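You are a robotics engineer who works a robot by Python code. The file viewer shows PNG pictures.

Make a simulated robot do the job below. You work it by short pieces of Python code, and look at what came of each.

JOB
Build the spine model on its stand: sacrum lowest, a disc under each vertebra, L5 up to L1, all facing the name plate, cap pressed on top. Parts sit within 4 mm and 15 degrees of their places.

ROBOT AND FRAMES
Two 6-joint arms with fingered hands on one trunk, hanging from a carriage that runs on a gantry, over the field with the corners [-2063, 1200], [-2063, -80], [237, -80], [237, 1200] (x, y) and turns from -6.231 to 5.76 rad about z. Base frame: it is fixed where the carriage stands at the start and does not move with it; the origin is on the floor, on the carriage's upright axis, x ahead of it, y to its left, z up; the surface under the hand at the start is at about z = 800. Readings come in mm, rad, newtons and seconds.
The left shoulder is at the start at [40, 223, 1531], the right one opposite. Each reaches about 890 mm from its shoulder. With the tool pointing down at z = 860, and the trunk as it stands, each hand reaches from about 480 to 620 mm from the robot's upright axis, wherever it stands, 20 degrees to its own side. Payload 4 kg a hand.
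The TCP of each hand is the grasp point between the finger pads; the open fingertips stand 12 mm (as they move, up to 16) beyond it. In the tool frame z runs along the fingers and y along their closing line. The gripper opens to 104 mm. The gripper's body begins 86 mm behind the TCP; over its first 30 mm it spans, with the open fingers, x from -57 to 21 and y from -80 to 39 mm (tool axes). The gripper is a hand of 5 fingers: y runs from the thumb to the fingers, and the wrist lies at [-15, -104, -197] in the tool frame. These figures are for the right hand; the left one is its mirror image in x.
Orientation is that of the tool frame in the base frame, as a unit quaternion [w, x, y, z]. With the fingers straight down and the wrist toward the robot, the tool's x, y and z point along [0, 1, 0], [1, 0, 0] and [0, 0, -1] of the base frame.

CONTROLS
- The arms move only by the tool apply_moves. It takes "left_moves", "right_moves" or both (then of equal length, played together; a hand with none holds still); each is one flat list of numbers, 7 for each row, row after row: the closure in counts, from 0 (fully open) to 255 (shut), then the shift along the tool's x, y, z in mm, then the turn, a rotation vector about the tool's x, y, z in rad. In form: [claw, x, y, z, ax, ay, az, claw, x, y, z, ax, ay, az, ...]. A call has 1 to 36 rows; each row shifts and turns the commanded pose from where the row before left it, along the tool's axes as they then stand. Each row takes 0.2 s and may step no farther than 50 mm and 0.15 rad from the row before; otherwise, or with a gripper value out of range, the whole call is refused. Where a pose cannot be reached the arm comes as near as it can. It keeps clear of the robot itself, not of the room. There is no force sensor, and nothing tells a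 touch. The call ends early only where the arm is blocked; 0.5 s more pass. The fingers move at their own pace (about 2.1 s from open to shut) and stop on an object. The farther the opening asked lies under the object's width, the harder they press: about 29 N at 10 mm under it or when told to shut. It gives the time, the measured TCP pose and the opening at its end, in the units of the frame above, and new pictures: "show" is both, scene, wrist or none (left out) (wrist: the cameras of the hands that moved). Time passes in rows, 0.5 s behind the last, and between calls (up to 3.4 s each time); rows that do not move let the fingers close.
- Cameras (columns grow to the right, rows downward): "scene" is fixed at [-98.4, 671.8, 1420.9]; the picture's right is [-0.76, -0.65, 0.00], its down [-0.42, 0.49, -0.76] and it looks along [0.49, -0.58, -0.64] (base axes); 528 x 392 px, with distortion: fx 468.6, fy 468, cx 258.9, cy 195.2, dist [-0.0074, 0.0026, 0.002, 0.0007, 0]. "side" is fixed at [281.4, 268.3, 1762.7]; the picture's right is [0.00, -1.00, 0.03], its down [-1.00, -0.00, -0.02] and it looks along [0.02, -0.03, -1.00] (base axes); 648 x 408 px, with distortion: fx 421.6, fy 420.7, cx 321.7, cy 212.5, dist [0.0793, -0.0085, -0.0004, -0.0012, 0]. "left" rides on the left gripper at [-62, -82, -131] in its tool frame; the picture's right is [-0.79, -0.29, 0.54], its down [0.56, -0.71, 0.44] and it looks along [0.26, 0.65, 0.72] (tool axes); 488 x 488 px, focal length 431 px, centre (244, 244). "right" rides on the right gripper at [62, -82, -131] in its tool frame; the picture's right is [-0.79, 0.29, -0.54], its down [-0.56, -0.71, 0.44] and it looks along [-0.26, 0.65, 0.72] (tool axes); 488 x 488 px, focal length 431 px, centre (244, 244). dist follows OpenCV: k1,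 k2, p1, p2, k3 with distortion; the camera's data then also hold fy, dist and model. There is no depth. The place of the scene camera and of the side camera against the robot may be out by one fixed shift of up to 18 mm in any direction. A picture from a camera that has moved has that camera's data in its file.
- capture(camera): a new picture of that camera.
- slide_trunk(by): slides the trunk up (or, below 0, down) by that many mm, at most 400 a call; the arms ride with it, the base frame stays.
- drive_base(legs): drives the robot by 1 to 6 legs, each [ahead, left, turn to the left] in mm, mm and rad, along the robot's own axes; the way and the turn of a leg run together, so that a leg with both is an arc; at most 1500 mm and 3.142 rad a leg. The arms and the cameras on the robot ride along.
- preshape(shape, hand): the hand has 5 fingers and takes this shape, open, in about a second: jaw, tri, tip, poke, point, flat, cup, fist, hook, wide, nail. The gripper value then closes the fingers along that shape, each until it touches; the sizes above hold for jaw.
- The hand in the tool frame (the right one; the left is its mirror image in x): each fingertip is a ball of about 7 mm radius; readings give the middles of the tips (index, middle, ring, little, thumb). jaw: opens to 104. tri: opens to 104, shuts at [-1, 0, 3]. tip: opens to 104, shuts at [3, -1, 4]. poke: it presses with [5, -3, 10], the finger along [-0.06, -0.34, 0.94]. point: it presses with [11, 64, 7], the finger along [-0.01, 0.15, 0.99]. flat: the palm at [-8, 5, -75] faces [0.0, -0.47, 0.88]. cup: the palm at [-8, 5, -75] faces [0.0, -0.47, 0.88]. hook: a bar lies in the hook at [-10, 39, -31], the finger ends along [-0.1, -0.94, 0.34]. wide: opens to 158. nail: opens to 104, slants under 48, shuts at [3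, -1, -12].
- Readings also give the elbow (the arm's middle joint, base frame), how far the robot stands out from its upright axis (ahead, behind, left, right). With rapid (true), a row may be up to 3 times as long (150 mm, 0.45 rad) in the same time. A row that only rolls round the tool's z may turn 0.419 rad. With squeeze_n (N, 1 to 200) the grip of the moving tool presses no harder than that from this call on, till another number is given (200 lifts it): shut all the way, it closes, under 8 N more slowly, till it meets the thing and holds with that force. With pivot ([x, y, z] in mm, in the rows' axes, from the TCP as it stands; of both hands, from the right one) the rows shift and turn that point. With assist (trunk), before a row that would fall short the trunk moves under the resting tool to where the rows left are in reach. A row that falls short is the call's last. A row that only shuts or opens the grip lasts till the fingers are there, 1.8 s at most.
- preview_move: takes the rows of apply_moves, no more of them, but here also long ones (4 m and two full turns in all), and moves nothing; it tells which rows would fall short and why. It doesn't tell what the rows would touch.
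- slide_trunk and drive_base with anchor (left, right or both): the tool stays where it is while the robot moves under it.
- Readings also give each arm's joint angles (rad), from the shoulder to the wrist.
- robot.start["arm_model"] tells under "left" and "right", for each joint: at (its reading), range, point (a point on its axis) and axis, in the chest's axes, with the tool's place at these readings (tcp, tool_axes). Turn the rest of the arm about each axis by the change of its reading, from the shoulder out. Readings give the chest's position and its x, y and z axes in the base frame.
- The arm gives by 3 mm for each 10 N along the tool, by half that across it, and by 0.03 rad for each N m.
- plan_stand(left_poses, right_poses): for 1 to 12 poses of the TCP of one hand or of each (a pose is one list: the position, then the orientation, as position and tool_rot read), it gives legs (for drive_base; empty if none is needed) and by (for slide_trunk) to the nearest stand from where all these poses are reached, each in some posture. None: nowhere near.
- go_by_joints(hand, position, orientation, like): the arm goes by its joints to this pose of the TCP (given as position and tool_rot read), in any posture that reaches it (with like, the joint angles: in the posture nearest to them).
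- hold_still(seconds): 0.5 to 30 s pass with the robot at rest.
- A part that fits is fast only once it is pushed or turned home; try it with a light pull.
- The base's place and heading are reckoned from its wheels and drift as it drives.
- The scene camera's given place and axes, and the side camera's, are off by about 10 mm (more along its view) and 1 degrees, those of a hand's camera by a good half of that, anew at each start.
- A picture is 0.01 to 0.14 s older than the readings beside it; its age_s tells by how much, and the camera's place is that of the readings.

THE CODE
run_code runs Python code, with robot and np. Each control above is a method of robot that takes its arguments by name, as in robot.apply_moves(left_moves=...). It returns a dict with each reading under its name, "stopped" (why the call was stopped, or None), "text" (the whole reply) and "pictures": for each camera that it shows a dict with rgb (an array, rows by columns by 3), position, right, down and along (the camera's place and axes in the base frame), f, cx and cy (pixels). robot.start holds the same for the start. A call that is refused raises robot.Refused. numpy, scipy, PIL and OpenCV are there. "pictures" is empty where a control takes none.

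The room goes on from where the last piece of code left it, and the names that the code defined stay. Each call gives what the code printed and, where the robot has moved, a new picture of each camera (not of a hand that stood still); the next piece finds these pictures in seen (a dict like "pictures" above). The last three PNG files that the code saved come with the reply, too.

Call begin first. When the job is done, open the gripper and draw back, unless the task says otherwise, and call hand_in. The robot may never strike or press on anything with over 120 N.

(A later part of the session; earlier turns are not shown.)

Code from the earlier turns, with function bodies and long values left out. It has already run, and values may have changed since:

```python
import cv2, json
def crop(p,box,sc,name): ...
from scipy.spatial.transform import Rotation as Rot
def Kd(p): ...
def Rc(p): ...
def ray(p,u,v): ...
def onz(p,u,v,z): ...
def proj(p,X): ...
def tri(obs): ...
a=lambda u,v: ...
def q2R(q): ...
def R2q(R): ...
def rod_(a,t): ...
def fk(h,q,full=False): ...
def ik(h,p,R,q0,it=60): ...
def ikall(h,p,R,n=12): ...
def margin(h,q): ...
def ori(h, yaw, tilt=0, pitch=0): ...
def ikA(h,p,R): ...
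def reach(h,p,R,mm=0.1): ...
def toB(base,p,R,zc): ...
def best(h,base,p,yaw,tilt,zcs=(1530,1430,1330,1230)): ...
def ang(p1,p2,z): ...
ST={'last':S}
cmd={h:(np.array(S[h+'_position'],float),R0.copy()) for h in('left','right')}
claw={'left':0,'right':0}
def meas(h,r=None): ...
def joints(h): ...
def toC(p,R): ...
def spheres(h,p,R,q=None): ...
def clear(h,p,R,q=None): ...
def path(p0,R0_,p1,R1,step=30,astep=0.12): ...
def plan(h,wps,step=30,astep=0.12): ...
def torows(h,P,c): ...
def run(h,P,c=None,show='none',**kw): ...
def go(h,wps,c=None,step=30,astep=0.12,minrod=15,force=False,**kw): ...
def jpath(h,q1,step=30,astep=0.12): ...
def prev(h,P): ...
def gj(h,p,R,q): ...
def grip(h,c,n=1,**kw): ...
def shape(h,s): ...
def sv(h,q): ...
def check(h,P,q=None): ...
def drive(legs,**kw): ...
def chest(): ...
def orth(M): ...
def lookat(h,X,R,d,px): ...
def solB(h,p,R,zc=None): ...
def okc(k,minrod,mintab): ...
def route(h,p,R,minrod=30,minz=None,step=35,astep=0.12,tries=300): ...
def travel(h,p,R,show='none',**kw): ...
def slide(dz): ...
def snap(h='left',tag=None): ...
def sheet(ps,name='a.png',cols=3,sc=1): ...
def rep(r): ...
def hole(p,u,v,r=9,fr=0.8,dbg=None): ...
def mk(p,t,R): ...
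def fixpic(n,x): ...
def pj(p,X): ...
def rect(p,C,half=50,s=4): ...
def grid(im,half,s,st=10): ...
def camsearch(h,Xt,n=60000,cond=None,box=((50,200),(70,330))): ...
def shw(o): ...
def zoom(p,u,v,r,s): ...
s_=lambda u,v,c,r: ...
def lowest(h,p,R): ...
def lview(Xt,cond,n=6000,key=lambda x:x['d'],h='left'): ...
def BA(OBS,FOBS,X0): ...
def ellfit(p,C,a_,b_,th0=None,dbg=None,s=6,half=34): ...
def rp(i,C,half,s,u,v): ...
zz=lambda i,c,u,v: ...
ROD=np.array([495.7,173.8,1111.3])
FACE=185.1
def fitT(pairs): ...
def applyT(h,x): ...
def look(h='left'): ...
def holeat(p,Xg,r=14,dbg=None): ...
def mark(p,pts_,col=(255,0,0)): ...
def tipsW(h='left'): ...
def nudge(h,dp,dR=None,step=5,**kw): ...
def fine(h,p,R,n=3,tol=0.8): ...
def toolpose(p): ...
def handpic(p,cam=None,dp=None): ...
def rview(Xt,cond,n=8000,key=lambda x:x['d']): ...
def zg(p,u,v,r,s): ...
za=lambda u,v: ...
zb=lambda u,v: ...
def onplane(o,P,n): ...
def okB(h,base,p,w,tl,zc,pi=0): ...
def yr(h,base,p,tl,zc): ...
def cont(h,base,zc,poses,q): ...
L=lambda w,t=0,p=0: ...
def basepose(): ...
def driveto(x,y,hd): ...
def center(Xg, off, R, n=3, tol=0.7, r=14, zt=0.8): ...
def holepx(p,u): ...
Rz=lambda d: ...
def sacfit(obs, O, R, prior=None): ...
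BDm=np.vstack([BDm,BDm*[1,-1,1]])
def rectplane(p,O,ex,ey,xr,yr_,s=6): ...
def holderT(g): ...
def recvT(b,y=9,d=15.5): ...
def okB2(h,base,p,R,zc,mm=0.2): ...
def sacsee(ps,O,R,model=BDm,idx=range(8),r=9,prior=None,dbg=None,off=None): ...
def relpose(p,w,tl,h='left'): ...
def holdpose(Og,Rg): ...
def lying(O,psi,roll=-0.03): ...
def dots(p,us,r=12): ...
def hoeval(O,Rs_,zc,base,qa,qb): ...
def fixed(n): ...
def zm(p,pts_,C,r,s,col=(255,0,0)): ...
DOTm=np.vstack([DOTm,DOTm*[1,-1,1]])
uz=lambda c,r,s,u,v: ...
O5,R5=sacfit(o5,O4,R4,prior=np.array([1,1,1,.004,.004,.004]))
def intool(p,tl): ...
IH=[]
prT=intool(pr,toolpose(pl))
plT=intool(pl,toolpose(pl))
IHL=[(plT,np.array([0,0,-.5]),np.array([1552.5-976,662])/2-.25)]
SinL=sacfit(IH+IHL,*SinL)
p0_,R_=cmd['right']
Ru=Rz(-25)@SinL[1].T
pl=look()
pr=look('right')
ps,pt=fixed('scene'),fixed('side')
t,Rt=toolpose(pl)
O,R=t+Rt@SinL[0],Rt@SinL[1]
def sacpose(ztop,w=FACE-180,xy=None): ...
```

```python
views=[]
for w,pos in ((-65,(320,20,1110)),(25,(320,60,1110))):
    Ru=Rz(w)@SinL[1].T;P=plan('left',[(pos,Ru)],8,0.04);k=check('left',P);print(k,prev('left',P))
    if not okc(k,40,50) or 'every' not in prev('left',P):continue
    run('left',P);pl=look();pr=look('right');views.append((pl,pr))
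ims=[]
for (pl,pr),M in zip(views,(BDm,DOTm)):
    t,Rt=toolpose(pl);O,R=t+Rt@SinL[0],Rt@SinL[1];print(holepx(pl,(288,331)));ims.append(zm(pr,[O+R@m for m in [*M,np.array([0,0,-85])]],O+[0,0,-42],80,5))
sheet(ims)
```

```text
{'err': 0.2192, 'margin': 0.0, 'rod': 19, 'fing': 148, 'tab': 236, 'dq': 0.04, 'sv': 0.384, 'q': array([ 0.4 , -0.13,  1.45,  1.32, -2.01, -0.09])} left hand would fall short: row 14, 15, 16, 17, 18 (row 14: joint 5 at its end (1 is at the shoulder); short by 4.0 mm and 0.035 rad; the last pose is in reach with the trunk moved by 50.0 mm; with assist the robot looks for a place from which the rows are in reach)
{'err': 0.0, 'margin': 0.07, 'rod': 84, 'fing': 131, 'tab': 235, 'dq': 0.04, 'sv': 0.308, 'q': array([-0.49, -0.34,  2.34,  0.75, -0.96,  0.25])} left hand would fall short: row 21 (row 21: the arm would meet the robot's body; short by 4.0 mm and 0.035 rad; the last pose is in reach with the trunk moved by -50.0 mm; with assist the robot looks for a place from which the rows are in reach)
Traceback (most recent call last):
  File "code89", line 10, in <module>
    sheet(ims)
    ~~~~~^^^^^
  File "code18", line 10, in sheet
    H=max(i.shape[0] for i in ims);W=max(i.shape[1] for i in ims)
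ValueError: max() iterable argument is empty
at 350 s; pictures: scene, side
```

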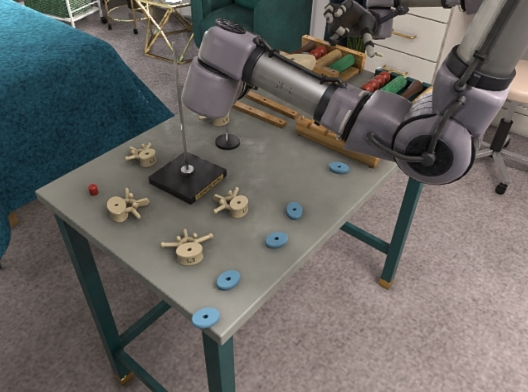

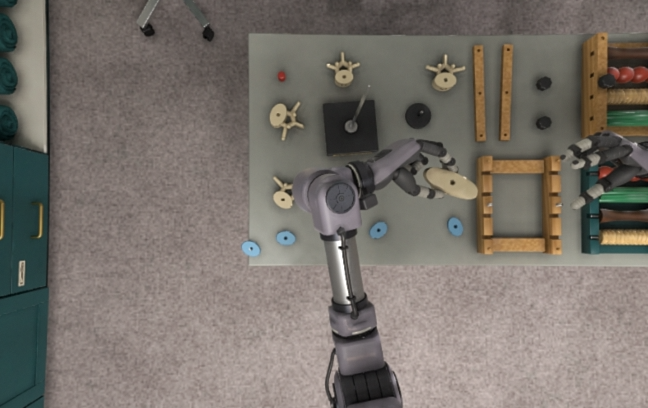

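```python
T,Rr=sacpose(1228,-5,(390,40))
P=plan('left',[(T,Rr)],8,0.04);k=check('left',P);print(k,prev('left',P));assert okc(k,40,50)
run('left',P);print(holepx(look(),(288,331)))
driveto(35,-60,7);print(holepx(look(),(288,331)),meas('left')[0],meas('right')[0])
T,Rr=sacpose(1215)
P=plan('left',[(T+[0,0,12],Rr),(T,Rr)],8,0.04);k=check('left',P);print(k,prev('left',P));assert k['err']<0.002 and k['rod']>25
run('left',P);print(holepx(look(),(288,331)))
def handsgap(hp,hR):
    t,R=meas('left');A=spheres('left',t,R,joints('left'))+[(t+[0,0,-30],60)];B=spheres('right',hp,hR)+[(hp+hR@[0,y,0],20) for y in(-60,0,60)]
    return min(np.linalg.norm(a[0]-b[0])-a[1]-b[1] for a in A for b in B)
o=camsearch('right',np.array([496,174,1135.]),25000,lambda az,el,d,p,C:-8<el<15 and d<400,box=((70,170),(170,330)))
o=[x for x in o if handsgap(x['p'],x['R'])>40 and clear('right',x['p'],x['R'],x['q'])[0]>70 and (x['q'][1]>-0.12 or x['q'][0]>0.6 and x['q'][1]>-0.25)];o.sort(key=lambda x:x['az']);shw(o[:4]);shw(o[-4:])
```

```text
{'err': 0.0, 'margin': 0.3, 'rod': 72, 'fing': 126, 'tab': 241, 'dq': 0.03, 'sv': 0.339, 'q': array([ 0.08, -0.04,  2.21,  1.05, -1.44,  0.56])} every row is in reach
left at [ 392.4   53.3 1215.9] err [ 0.5 -1.2 -0.7] [ 2.  2. -0.] open 26.7 t 354.3
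[288.06381161 332.20750803]
[33.6, -60.4, 0.118] [35.5, -59.7, 1467.8] None
[ 35.5 -59.7   6.9]
[288.05483499 332.19265737] [ 472.8   29.2 1216.4] [ 411.3 -207.3 1054.5]
{'err': 0.0, 'margin': 0.29, 'rod': 78, 'fing': 93, 'tab': 272, 'dq': 0.03, 'sv': 0.283, 'q': array([-0.01,  0.6 ,  2.12,  1.39, -0.87,  0.65])} every row is in reach
left at [ 495.5  187.1 1204.4] err [ 0.5 -1.3  0.8] [-1.  4. -0.] open 27.9 t 360.9
[287.7352481  332.92095465]
{'d': 362, 'az': 61, 'el': 0, 'w': 58, 'tl': 46, 'pi': -49, 'px': array([127., 187.]), 'p': array([ 416.,  -28., 1078.]), 'q': array([-0.32, -0.1 ,  2.09,  1.29, -1.01, -0.52])}
{'d': 391, 'az': 64, 'el': 8, 'w': 50, 'tl': 63, 'pi': -46, 'px': array([ 94., 271.]), 'p': array([ 419.,  -60., 1125.]), 'q': array([-0.37, -0.02,  2.23,  1.25, -0.93, -0.06])}
{'d': 380, 'az': 65, 'el': 13, 'w': 47, 'tl': 39, 'pi': -33, 'px': array([ 95., 192.]), 'p': array([ 434.,  -64., 1136.]), 'q': array([-0.22, -0.11,  2.33,  0.91, -1.27, -0.16])}
{'d': 380, 'az': 65, 'el': 7, 'w': 56, 'tl': 46, 'pi': -36, 'px': array([146., 170.]), 'p': array([ 417.,  -53., 1104.]), 'q': array([-0.23, -0.02,  2.19,  1.15, -1.21, -0.24])}
{'d': 303, 'az': 111, 'el': 9, 'w': 117, 'tl': -10, 'pi': -45, 'px': array([151., 244.]), 'p': array([ 590.,   53., 1160.]), 'q': array([ 0.89, -0.13,  0.82,  1.39, -1.83, -1.65])}
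{'d': 333, 'az': 111, 'el': 9, 'w': 110, 'tl': -2, 'pi': -46, 'px': array([119., 213.]), 'p': array([ 617.,   24., 1155.]), 'q': array([ 0.93, -0.06,  0.71,  1.42, -1.76, -1.55])}
{'d': 285, 'az': 111, 'el': 12, 'w': 86, 'tl': 69, 'pi': -37, 'px': array([ 97., 296.]), 'p': array([ 576.,   57., 1123.]), 'q': array([ 0.77, -0.11,  0.78,  1.39, -1.57, -0.38])}
{'d': 353, 'az': 112, 'el': 6, 'w': 109, 'tl': -28, 'pi': -49, 'px': array([ 93., 183.]), 'p': array([ 638.,   10., 1179.]), 'q': array([ 0.87, -0.01,  0.87,  1.53, -1.76, -1.89])}
at 361 s; pictures: scene, right, left, side
```

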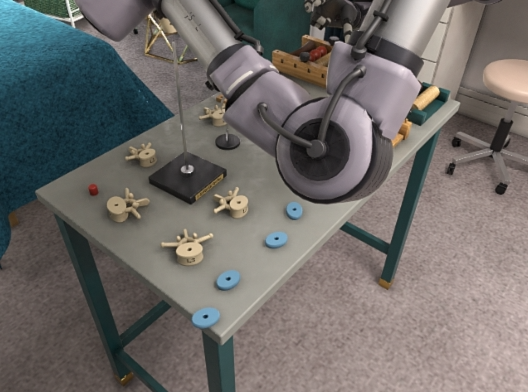

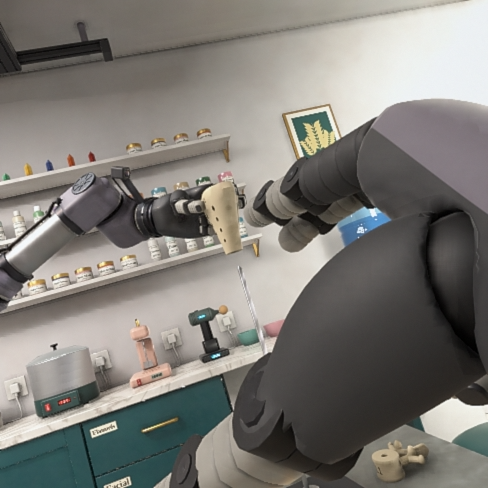

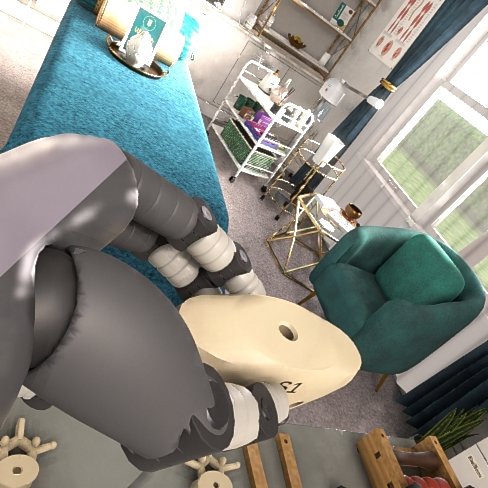

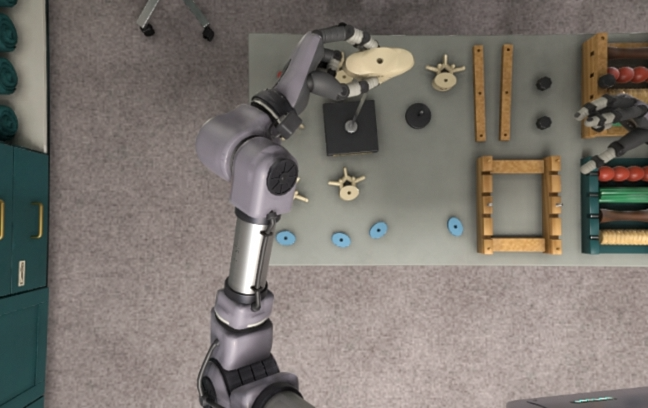

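```python
def goview(cands):
    for x in cands:
        try:
            P=route('right',x['p'],x['R'],minrod=60,tries=40)
            if 'every' not in prev('right',P) or min(handsgap(*w) for w in P)<30: print('skip');continue
            run('right',P);return x
        except RuntimeError as e:print(e)
VA=goview(o[:5]);prA=look('right');plA=look()
VB=goview([o[-4],o[-2],o[-3]]);prB=look('right');plB=look()
ims=[]
for pl,pr,M in ((plA,prA,DOTm),(plB,prB,BDm)):
    t,Rt=toolpose(pl);O,R=t+Rt@SinL[0],Rt@SinL[1];print(holepx(pl,(288,331)));ims.append(zm(pr,[O+R@m for m in [*M,np.array([0,0,-85])]]+[ROD],O+[0,0,-62],95,5))
sheet(ims)
```

```text
right at [ 417.8  -29.1 1077.5] err [ 1.3 -1.5 -0.3] [-1. -2. -4.] open 103.5 t 362.6
right at [ 586.8   52.7 1159.2] err [-3.1 -0.5 -0.8] [ 1. -2.  0.] open 103.5 t 365.4
[287.84298978 332.95749544]
zoom centre [121. 164.] r 95 s 5
[287.9359362  333.11125512]
zoom centre [174. 229.] r 95 s 5
at 365 s; pictures: scene, right, side, a.png
```

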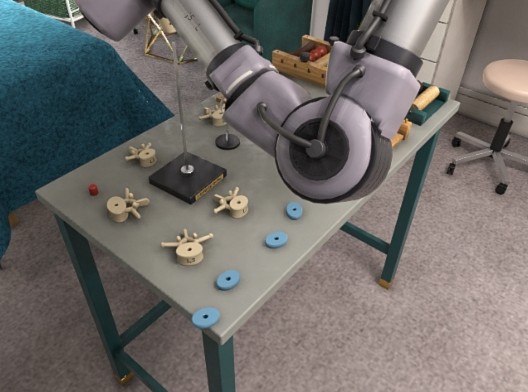

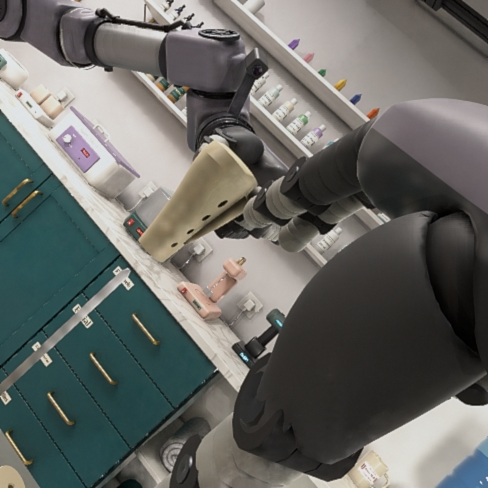

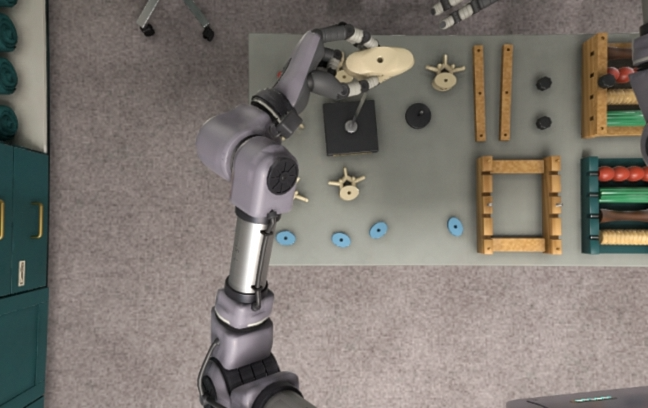

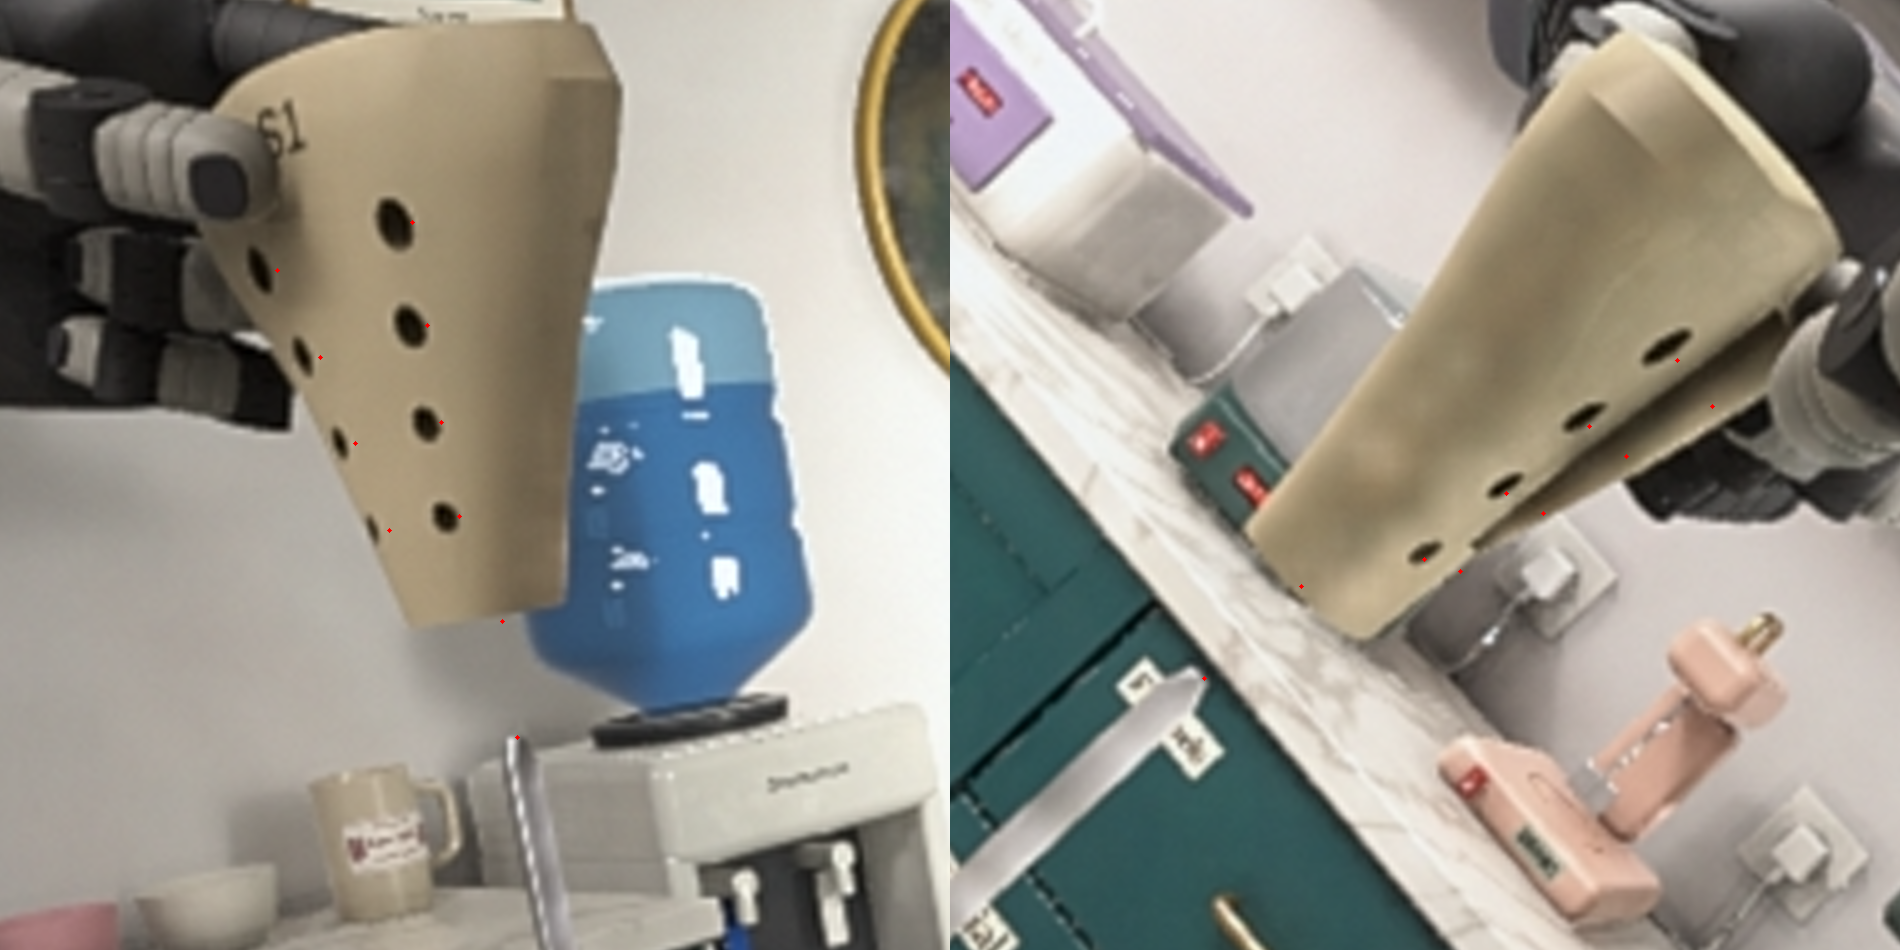

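```python
zA=lambda u,v:uz((121,164),95,5,u,v);zB=lambda u,v:uz((174,229),95,5,u-950,v)
obs=[(prA,m,zA(*u)) for m,u in zip([*DOTm,np.array([0,0,-85])],[(261,269),(303,356),(340,442),(373,528),(395,223),(411,326),(427,423),(446,517),(487.5,615)])]
obs+=[(prB,m,zB(*u)) for m,u in zip([*BDm[:4],np.array([0,0,-85])],[(1667,346),(1584,417),(1504,485),(1424,552),(1301,591)])]
t,Rt=toolpose(plB);O,R=t+Rt@SinL[0],Rt@SinL[1]
O6,R6=sacfit(obs,O,R);tipR,e=tri([(prA,*zA(517,738)),(prB,*zB(1200,673))]);print(tipR,e)
bot=O6+R6@[0,0,-85];print('bottom-rod',(bot-tipR).round(1),'top-rod',(O6-tipR).round(1),'axis',R6[:,2].round(3),'yaw',np.degrees(np.arctan2(R6[1,0],R6[0,0])),'vs kin',(O6-O).round(1))
for p_,m,u in obs:print((pj(p_,O6+R6@m)-u).round(1),end=' ')
print('hole in left cam',pj(plB,O6),holepx(plB,(288,331)))
```

```text
fit res 2.44 sd [0.344 0.459 0.101 0.007 0.005 0.009]
[ 495.10012496  172.93462253 1111.39821743] [0.18877441661965186, 0.1887744166195127]
bottom-rod [-0.3  1.2 19.2] top-rod [ -1.1  -0.3 104.2] axis [-0.009 -0.019  1.   ] yaw 5.232063938340235 vs kin [-2.4  0.   0.6]
[-0.  -0.1] [ 0.3 -0. ] [-0.   0.1] [0.3 0.3] [0.2 0.3] [0.1 0.2] [-0.2  0.2] [-0.3  0.2] [0.1 1. ] [0.7 0.2] [ 0.2 -0.5] [ 0.  -0.4] [-0.1 -0.5] [ 0.5 -2.4] hole in left cam [291.1852624  334.31092692] [287.9359362  333.11125512]
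at 365 s; pictures: none, as the robot has not moved
```

```python
def rotabout(h,Pv,dR,dp,step=3,astep=0.01):
    p,R=cmd[h];return run(h,plan(h,[(Pv+dR@(p-Pv)+dp,dR@R)],step,astep))
dR=Rot.align_vectors([[0,0,1]],[R6[:,2]])[0].as_matrix()
rotabout('left',bot,dR,np.array([0.3,-1.2,-15]))
def vview(p,C,r,s):
    # virtual level view centred on C: x right, z up, mm scale
    d=C-p['position'];d[2]=0;d/=np.linalg.norm(d);ex=np.cross(d,[0,0,1.])
    im=rectplane(p,C,ex,np.array([0,0,1.]),(-r,r),(-r,r),s);cv2.line(im,(int(r*s),0),(int(r*s),int(2*r*s)),(0,255,0),1);return im,ex
prB=look('right');im,ex=vview(prB,tipR+[0,0,20],70,6);print(ex);sheet([im]);print(holepx(look(),(288,331)))
```

```text
left at [ 496.5  186.7 1190.5] err [ 0.5 -1.9  2.2] [ 2.  1. -2.] open 27.9 t 366.9
[ 0.93787158  0.34698256 -0.        ]
[287.89454423 333.12393245]
at 367 s; pictures: scene, left, side, a.png
```

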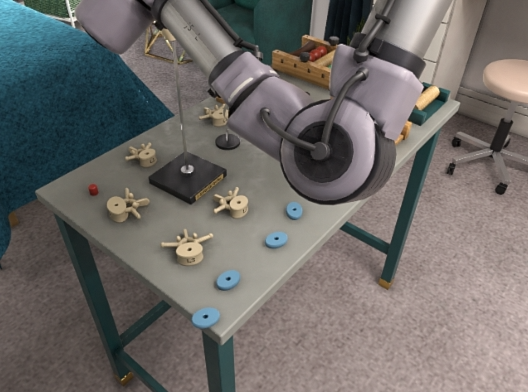

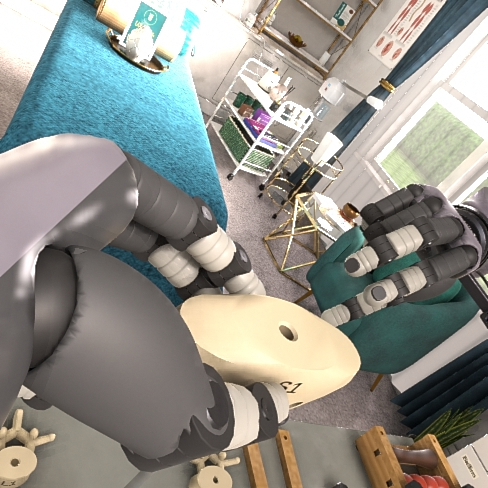

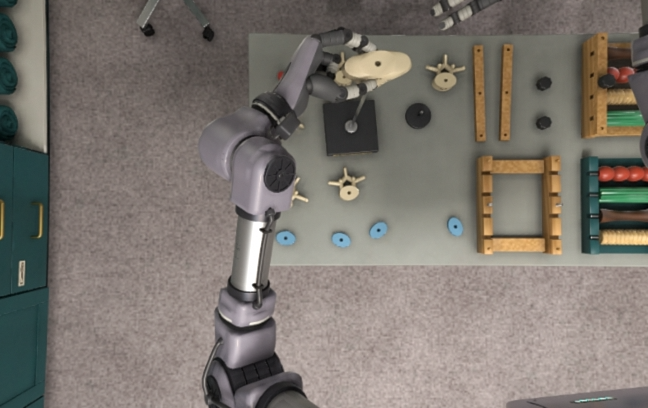

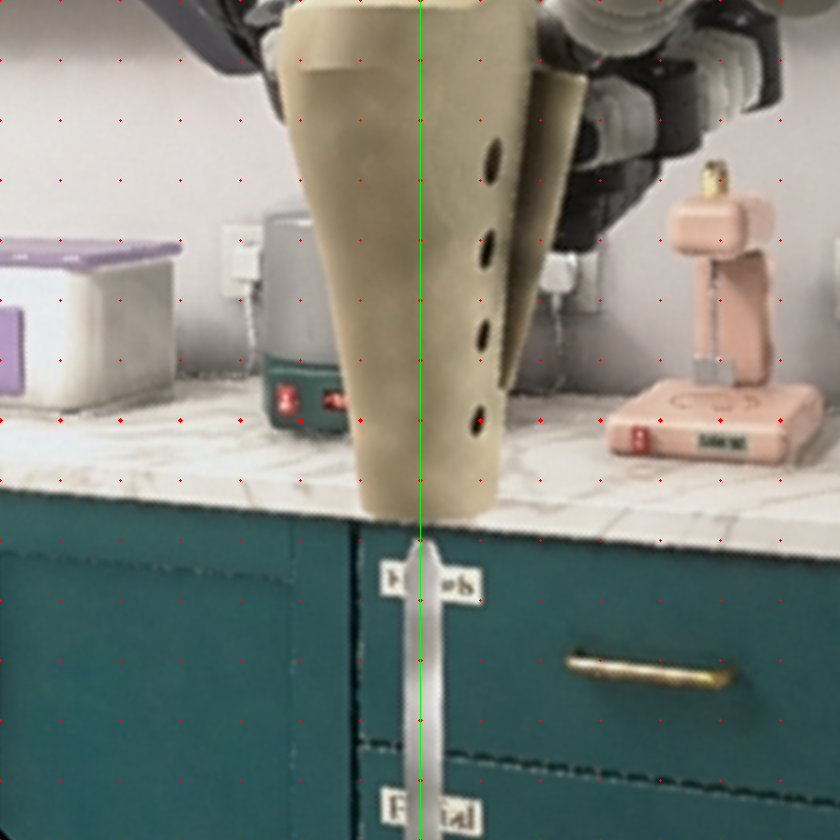

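```python
goview([VA]);prA=look('right');im2,ex2=vview(prA,tipR+[0,0,20],70,6);print(ex2);sheet([im,im2])
```

```text
right at [ 418.3  -28.4 1077.9] err [ 1.8 -0.8  0.1] [ 1. -5. -4.] open 103.5 t 369.7
[ 0.87155231 -0.49030253  0.        ]
at 370 s; pictures: scene, right, side, a.png
```

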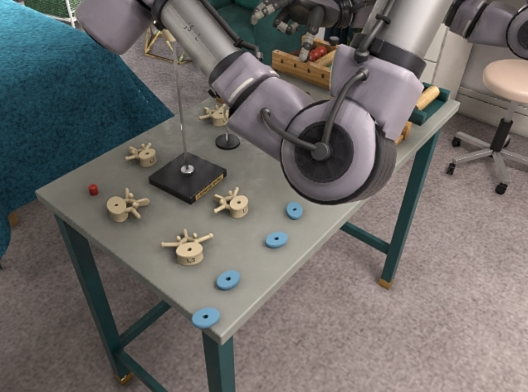

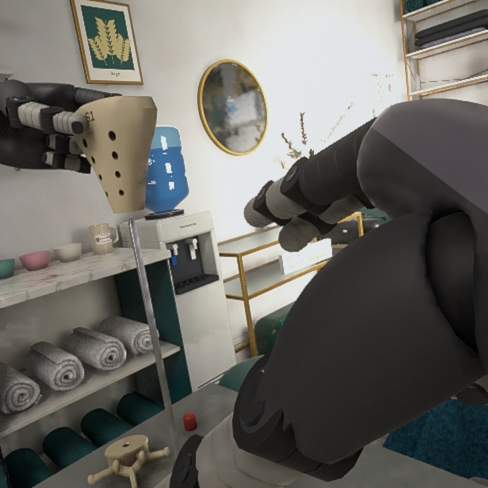

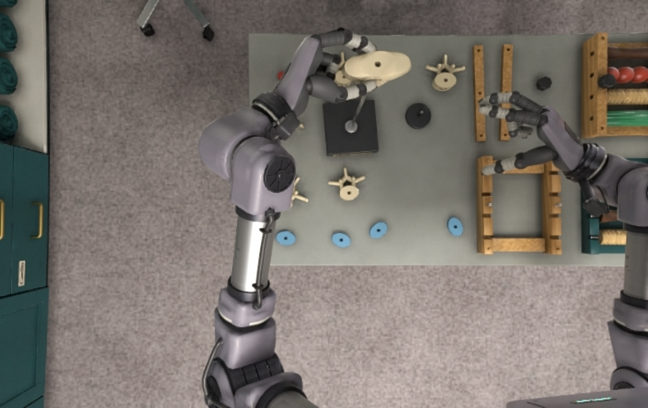

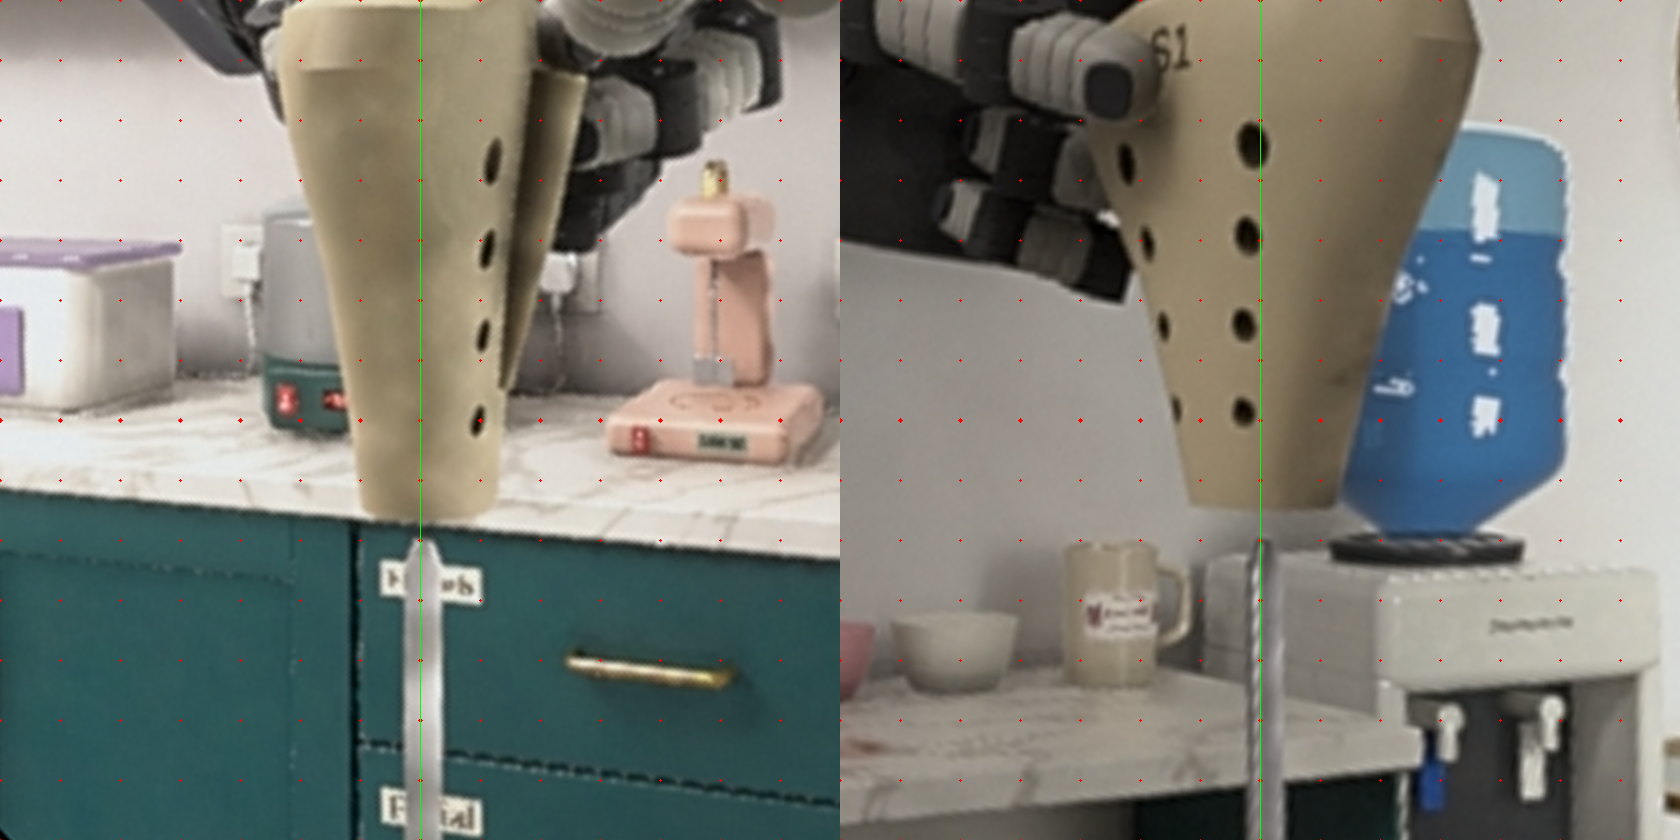

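```python
nudge('left',(-0.6,-1.0,-2),step=2);nudge('left',(0,0,-5),step=1.5);print(holepx(look(),(288,331)));im1,_=vview(look('right'),tipR+[0,0,20],70,5)
nudge('left',(0,0,-7),step=1.5);print(holepx(look(),(288,331)));im2,_=vview(look('right'),tipR+[0,0,20],70,5)
sheet([im1,im2])
```

```text
left at [ 497.   186.1 1187.3] err [ 1.6 -1.5  1. ] [ 2.  1. -2.] open 27.9 t 370.5
left at [ 496.8  186.5 1183.3] err [ 1.4 -1.1  2. ] [ 2.  1. -2.] open 27.9 t 371.6
[288.03381739 333.25291243]
left at [ 496.6  186.4 1175.1] err [ 1.2 -1.2  0.8] [ 2.  1. -2.] open 27.9 t 372.9
[288.0652254  333.04628005]
at 373 s; pictures: scene, left, side, a.png
```

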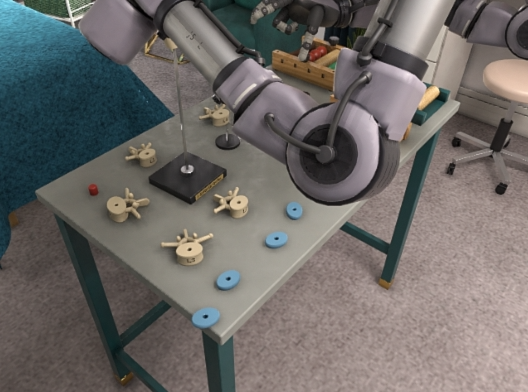

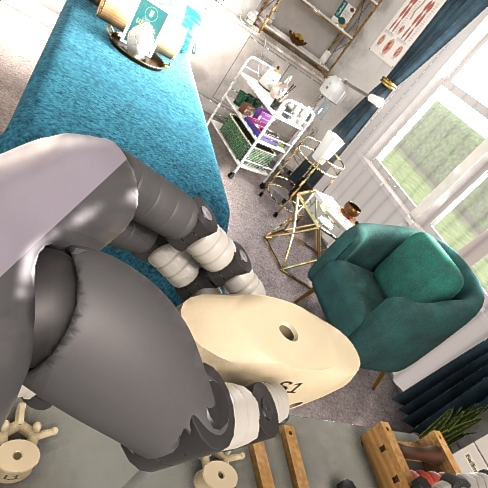

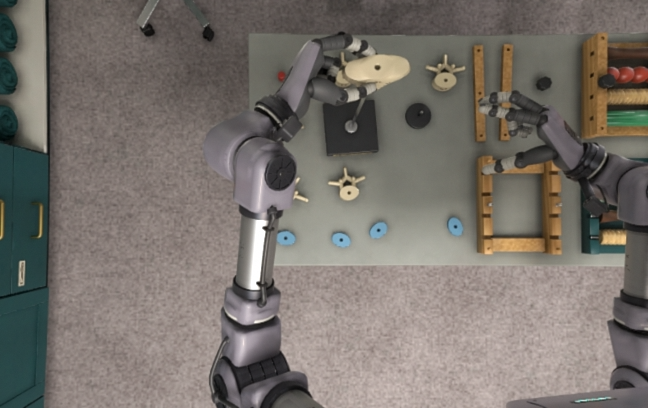

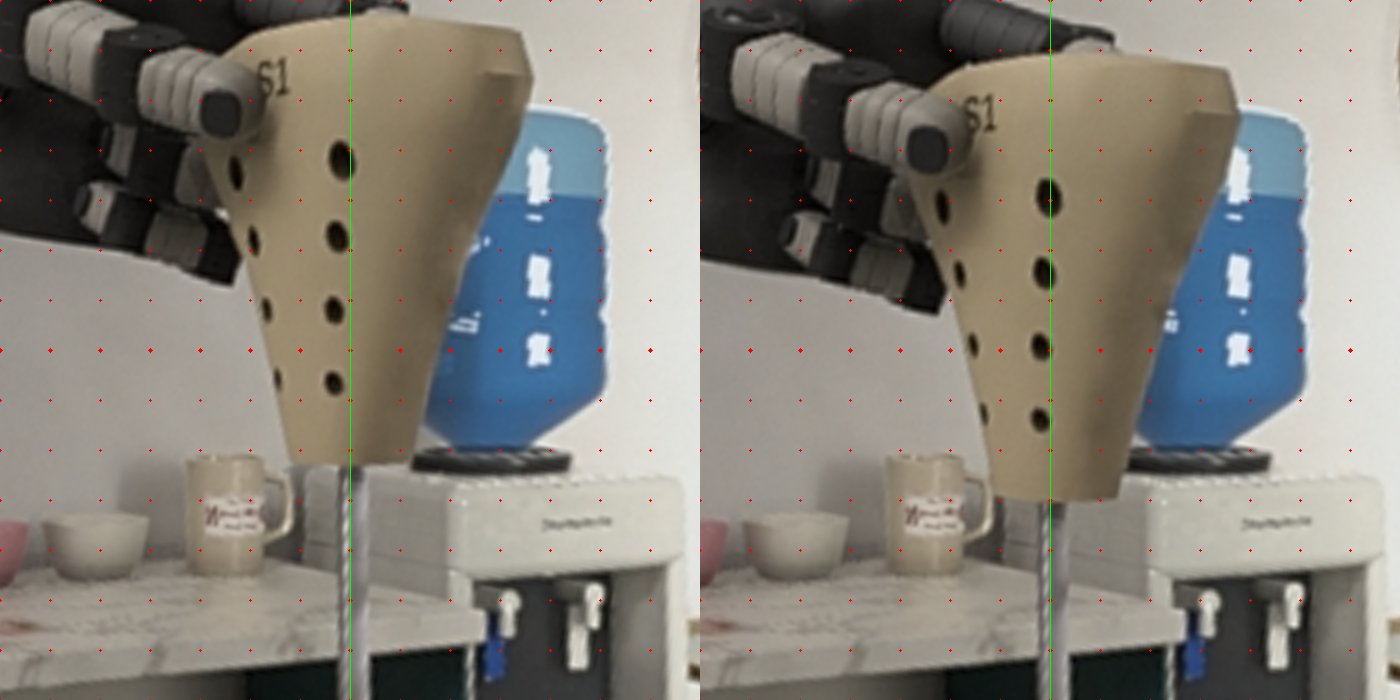

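```python
ims=[]
for k in range(4):
    nudge('left',(0,0,-22),step=3,**({'squeeze_n':7} if k==2 else {}));q=look();print(holepx(q,(288,331)).round(1));ims.append(zoom(q,288,340,90,2.5))
im2,_=vview(look('right'),tipR+[0,0,-30],90,5)
sheet(ims,cols=4);sheet([im2],'b.png')
```

```text
left at [ 497.2  186.6 1152.4] err [ 1.8 -1.   0.1] [ 0.  3. -2.] open 28.7 t 375.0
[288.  333.1]
left at [ 496.2  186.2 1131.4] err [ 0.8 -1.4  1.1] [ 3.  2. -3.] open 28.7 t 376.9
[288.  332.8]
left at [ 494.8  186.4 1109. ] err [-0.6 -1.2  0.7] [ 2.  1. -2.] open 27.0 t 379.0
[288.3 333.8]
left at [ 495.   187.3 1086.3] err [-0.4 -0.3 -0. ] [ 2.  1. -2.] open 27.0 t 380.9
[292.7 325.5]
at 381 s; pictures: scene, left, side, a.png, b.png
```

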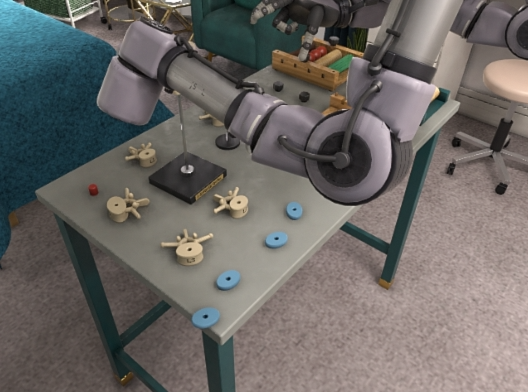

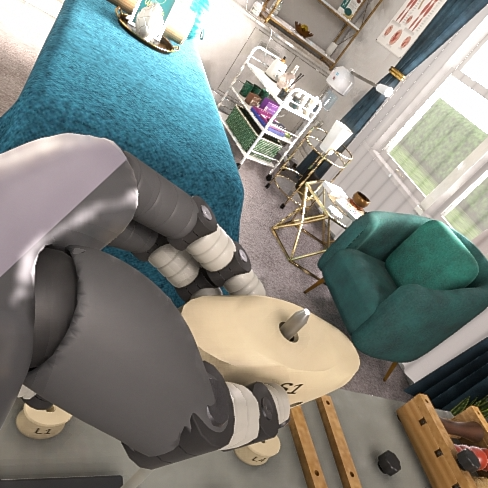

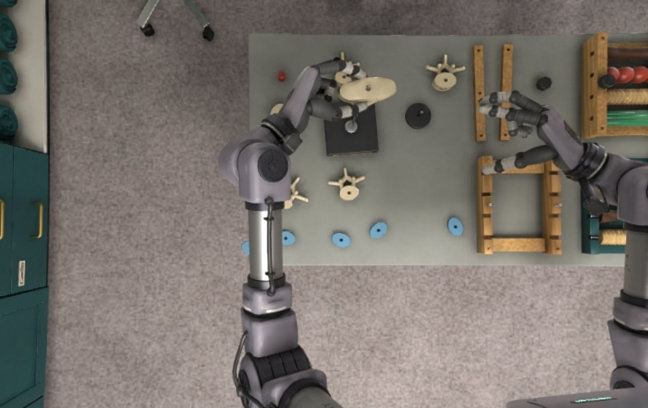

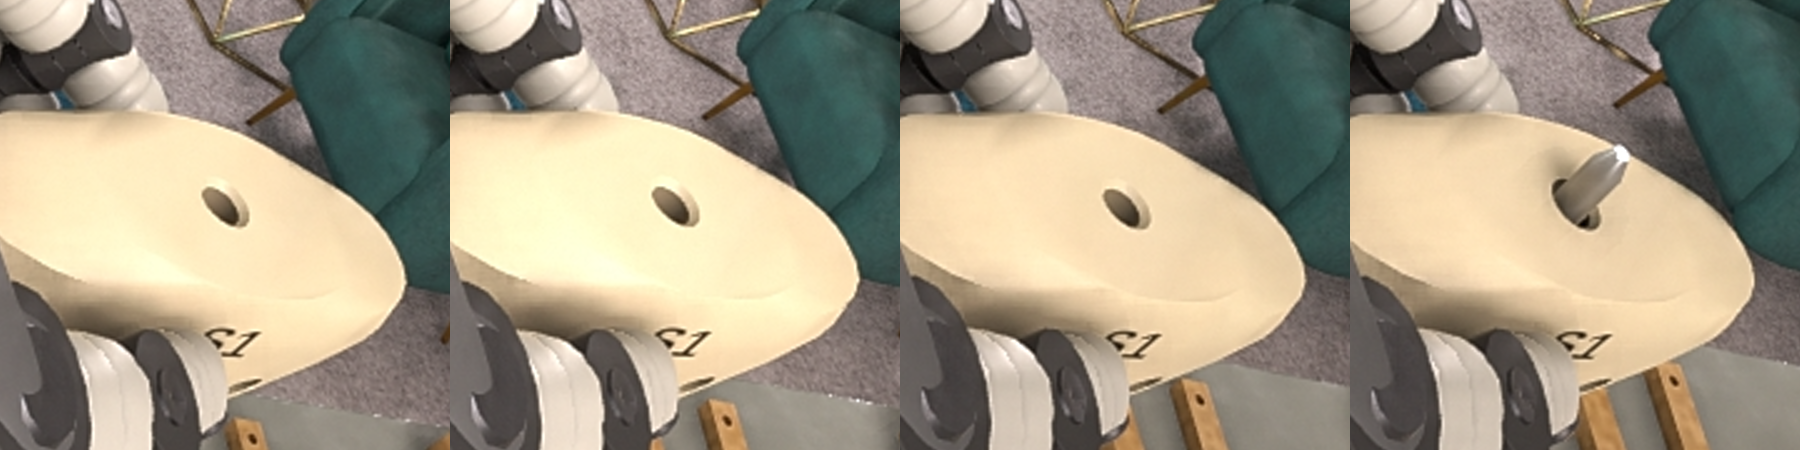

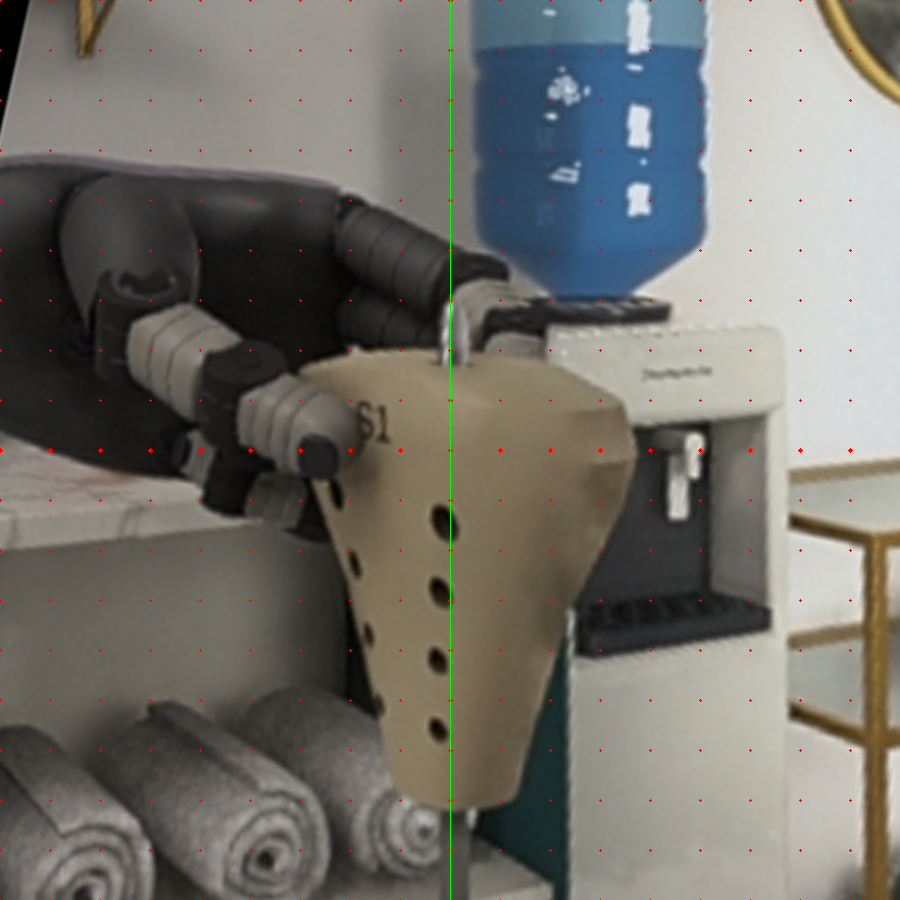

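```python
def descend(z1,xy,stage=30,step=4,cb=None):
    P=plan('left',[(np.r_[cmd['left'][0][:2],z1],None)],20);k=check('left',P);pv=prev('left',P);print(k,pv);assert k['err']<0.002 and 'every' in pv
    v=ST['verb'];ST['verb']=False;log=[]
    while True:
        m=meas('left')[0];dz=z1-m[2]
        if dz>-0.8:break
        e=np.clip((np.array(xy)-m[:2])*0.5,-1,1);nudge('left',(e[0],e[1],max(dz,-stage)),step=step);m=meas('left')[0];log.append(m.round(1).tolist())
        if m[2]-cmd['left'][0][2]>5:print('lagging, stop');break
        if cb:cb()
        if dz>-stage:break
    ST['verb']=v;print(log)
descend(910,(495.3,186.8))
q=look();ps=fixed('scene');pr=look('right')
sheet([q,zoom(ps,190,140,61,4),pr])
```

```text
{'err': 0.0001, 'margin': 0.7, 'rod': 75, 'fing': 14, 'tab': 81, 'dq': 0.14, 'sv': 0.202, 'q': array([ 0.17,  0.3 ,  1.03,  1.8 , -1.  , -0.49])} every row is in reach
[[495.8, 185.9, 1057.3], [495.9, 187.7, 1026.7], [495.8, 187.3, 996.9], [496.3, 186.7, 968.1], [495.2, 187.4, 938.8], [495.2, 187.0, 910.4]]
at 393 s; pictures: scene, left, side, a.png
```

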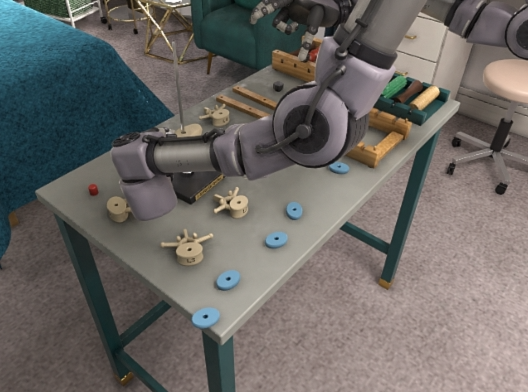

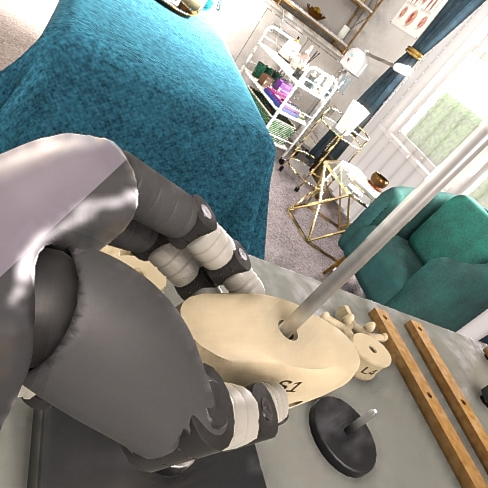

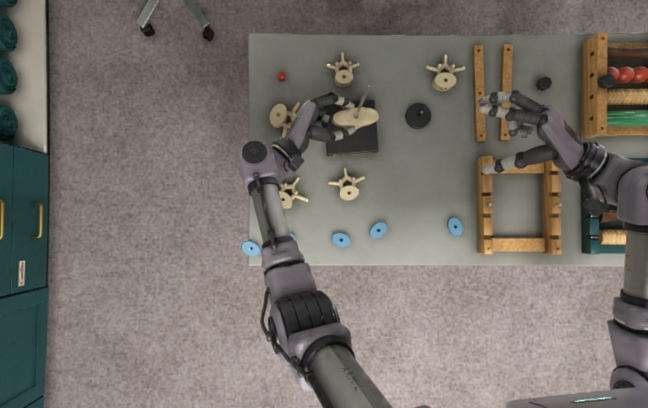

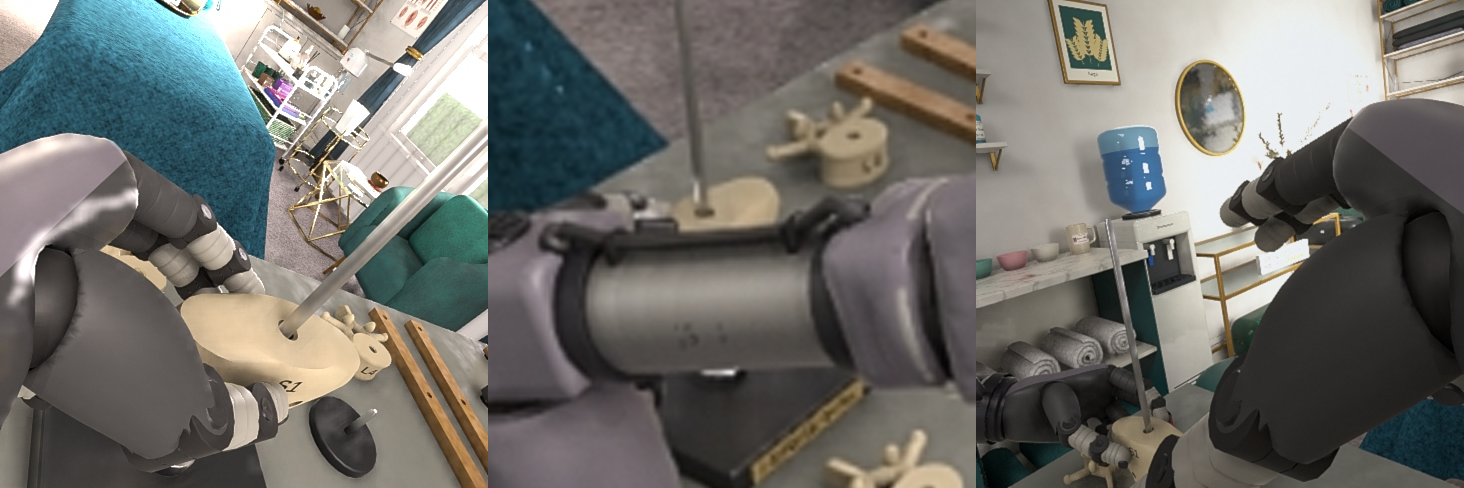

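```python
import inspect, time
print(meas('left'), meas('right'), basepose(), claw)
```

```text
(array([495.2, 187. , 910.4]), array([[-0.01660832,  0.99192333,  0.12574684],
       [ 0.33371032,  0.12405191, -0.93447769],
       [-0.94252936,  0.02644292, -0.33307534]])) (array([ 418.7,  -28. , 1078. ]), array([[-0.59128252,  0.80632546,  0.01497409],
       [ 0.37547507,  0.25881044,  0.88996384],
       [ 0.71372505,  0.53184246, -0.4557852 ]])) (np.float64(35.8), np.float64(-59.6), np.float64(6.921050997242794)) {'left': 255, 'right': 0}
at 393 s; pictures: none, as the robot has not moved
```

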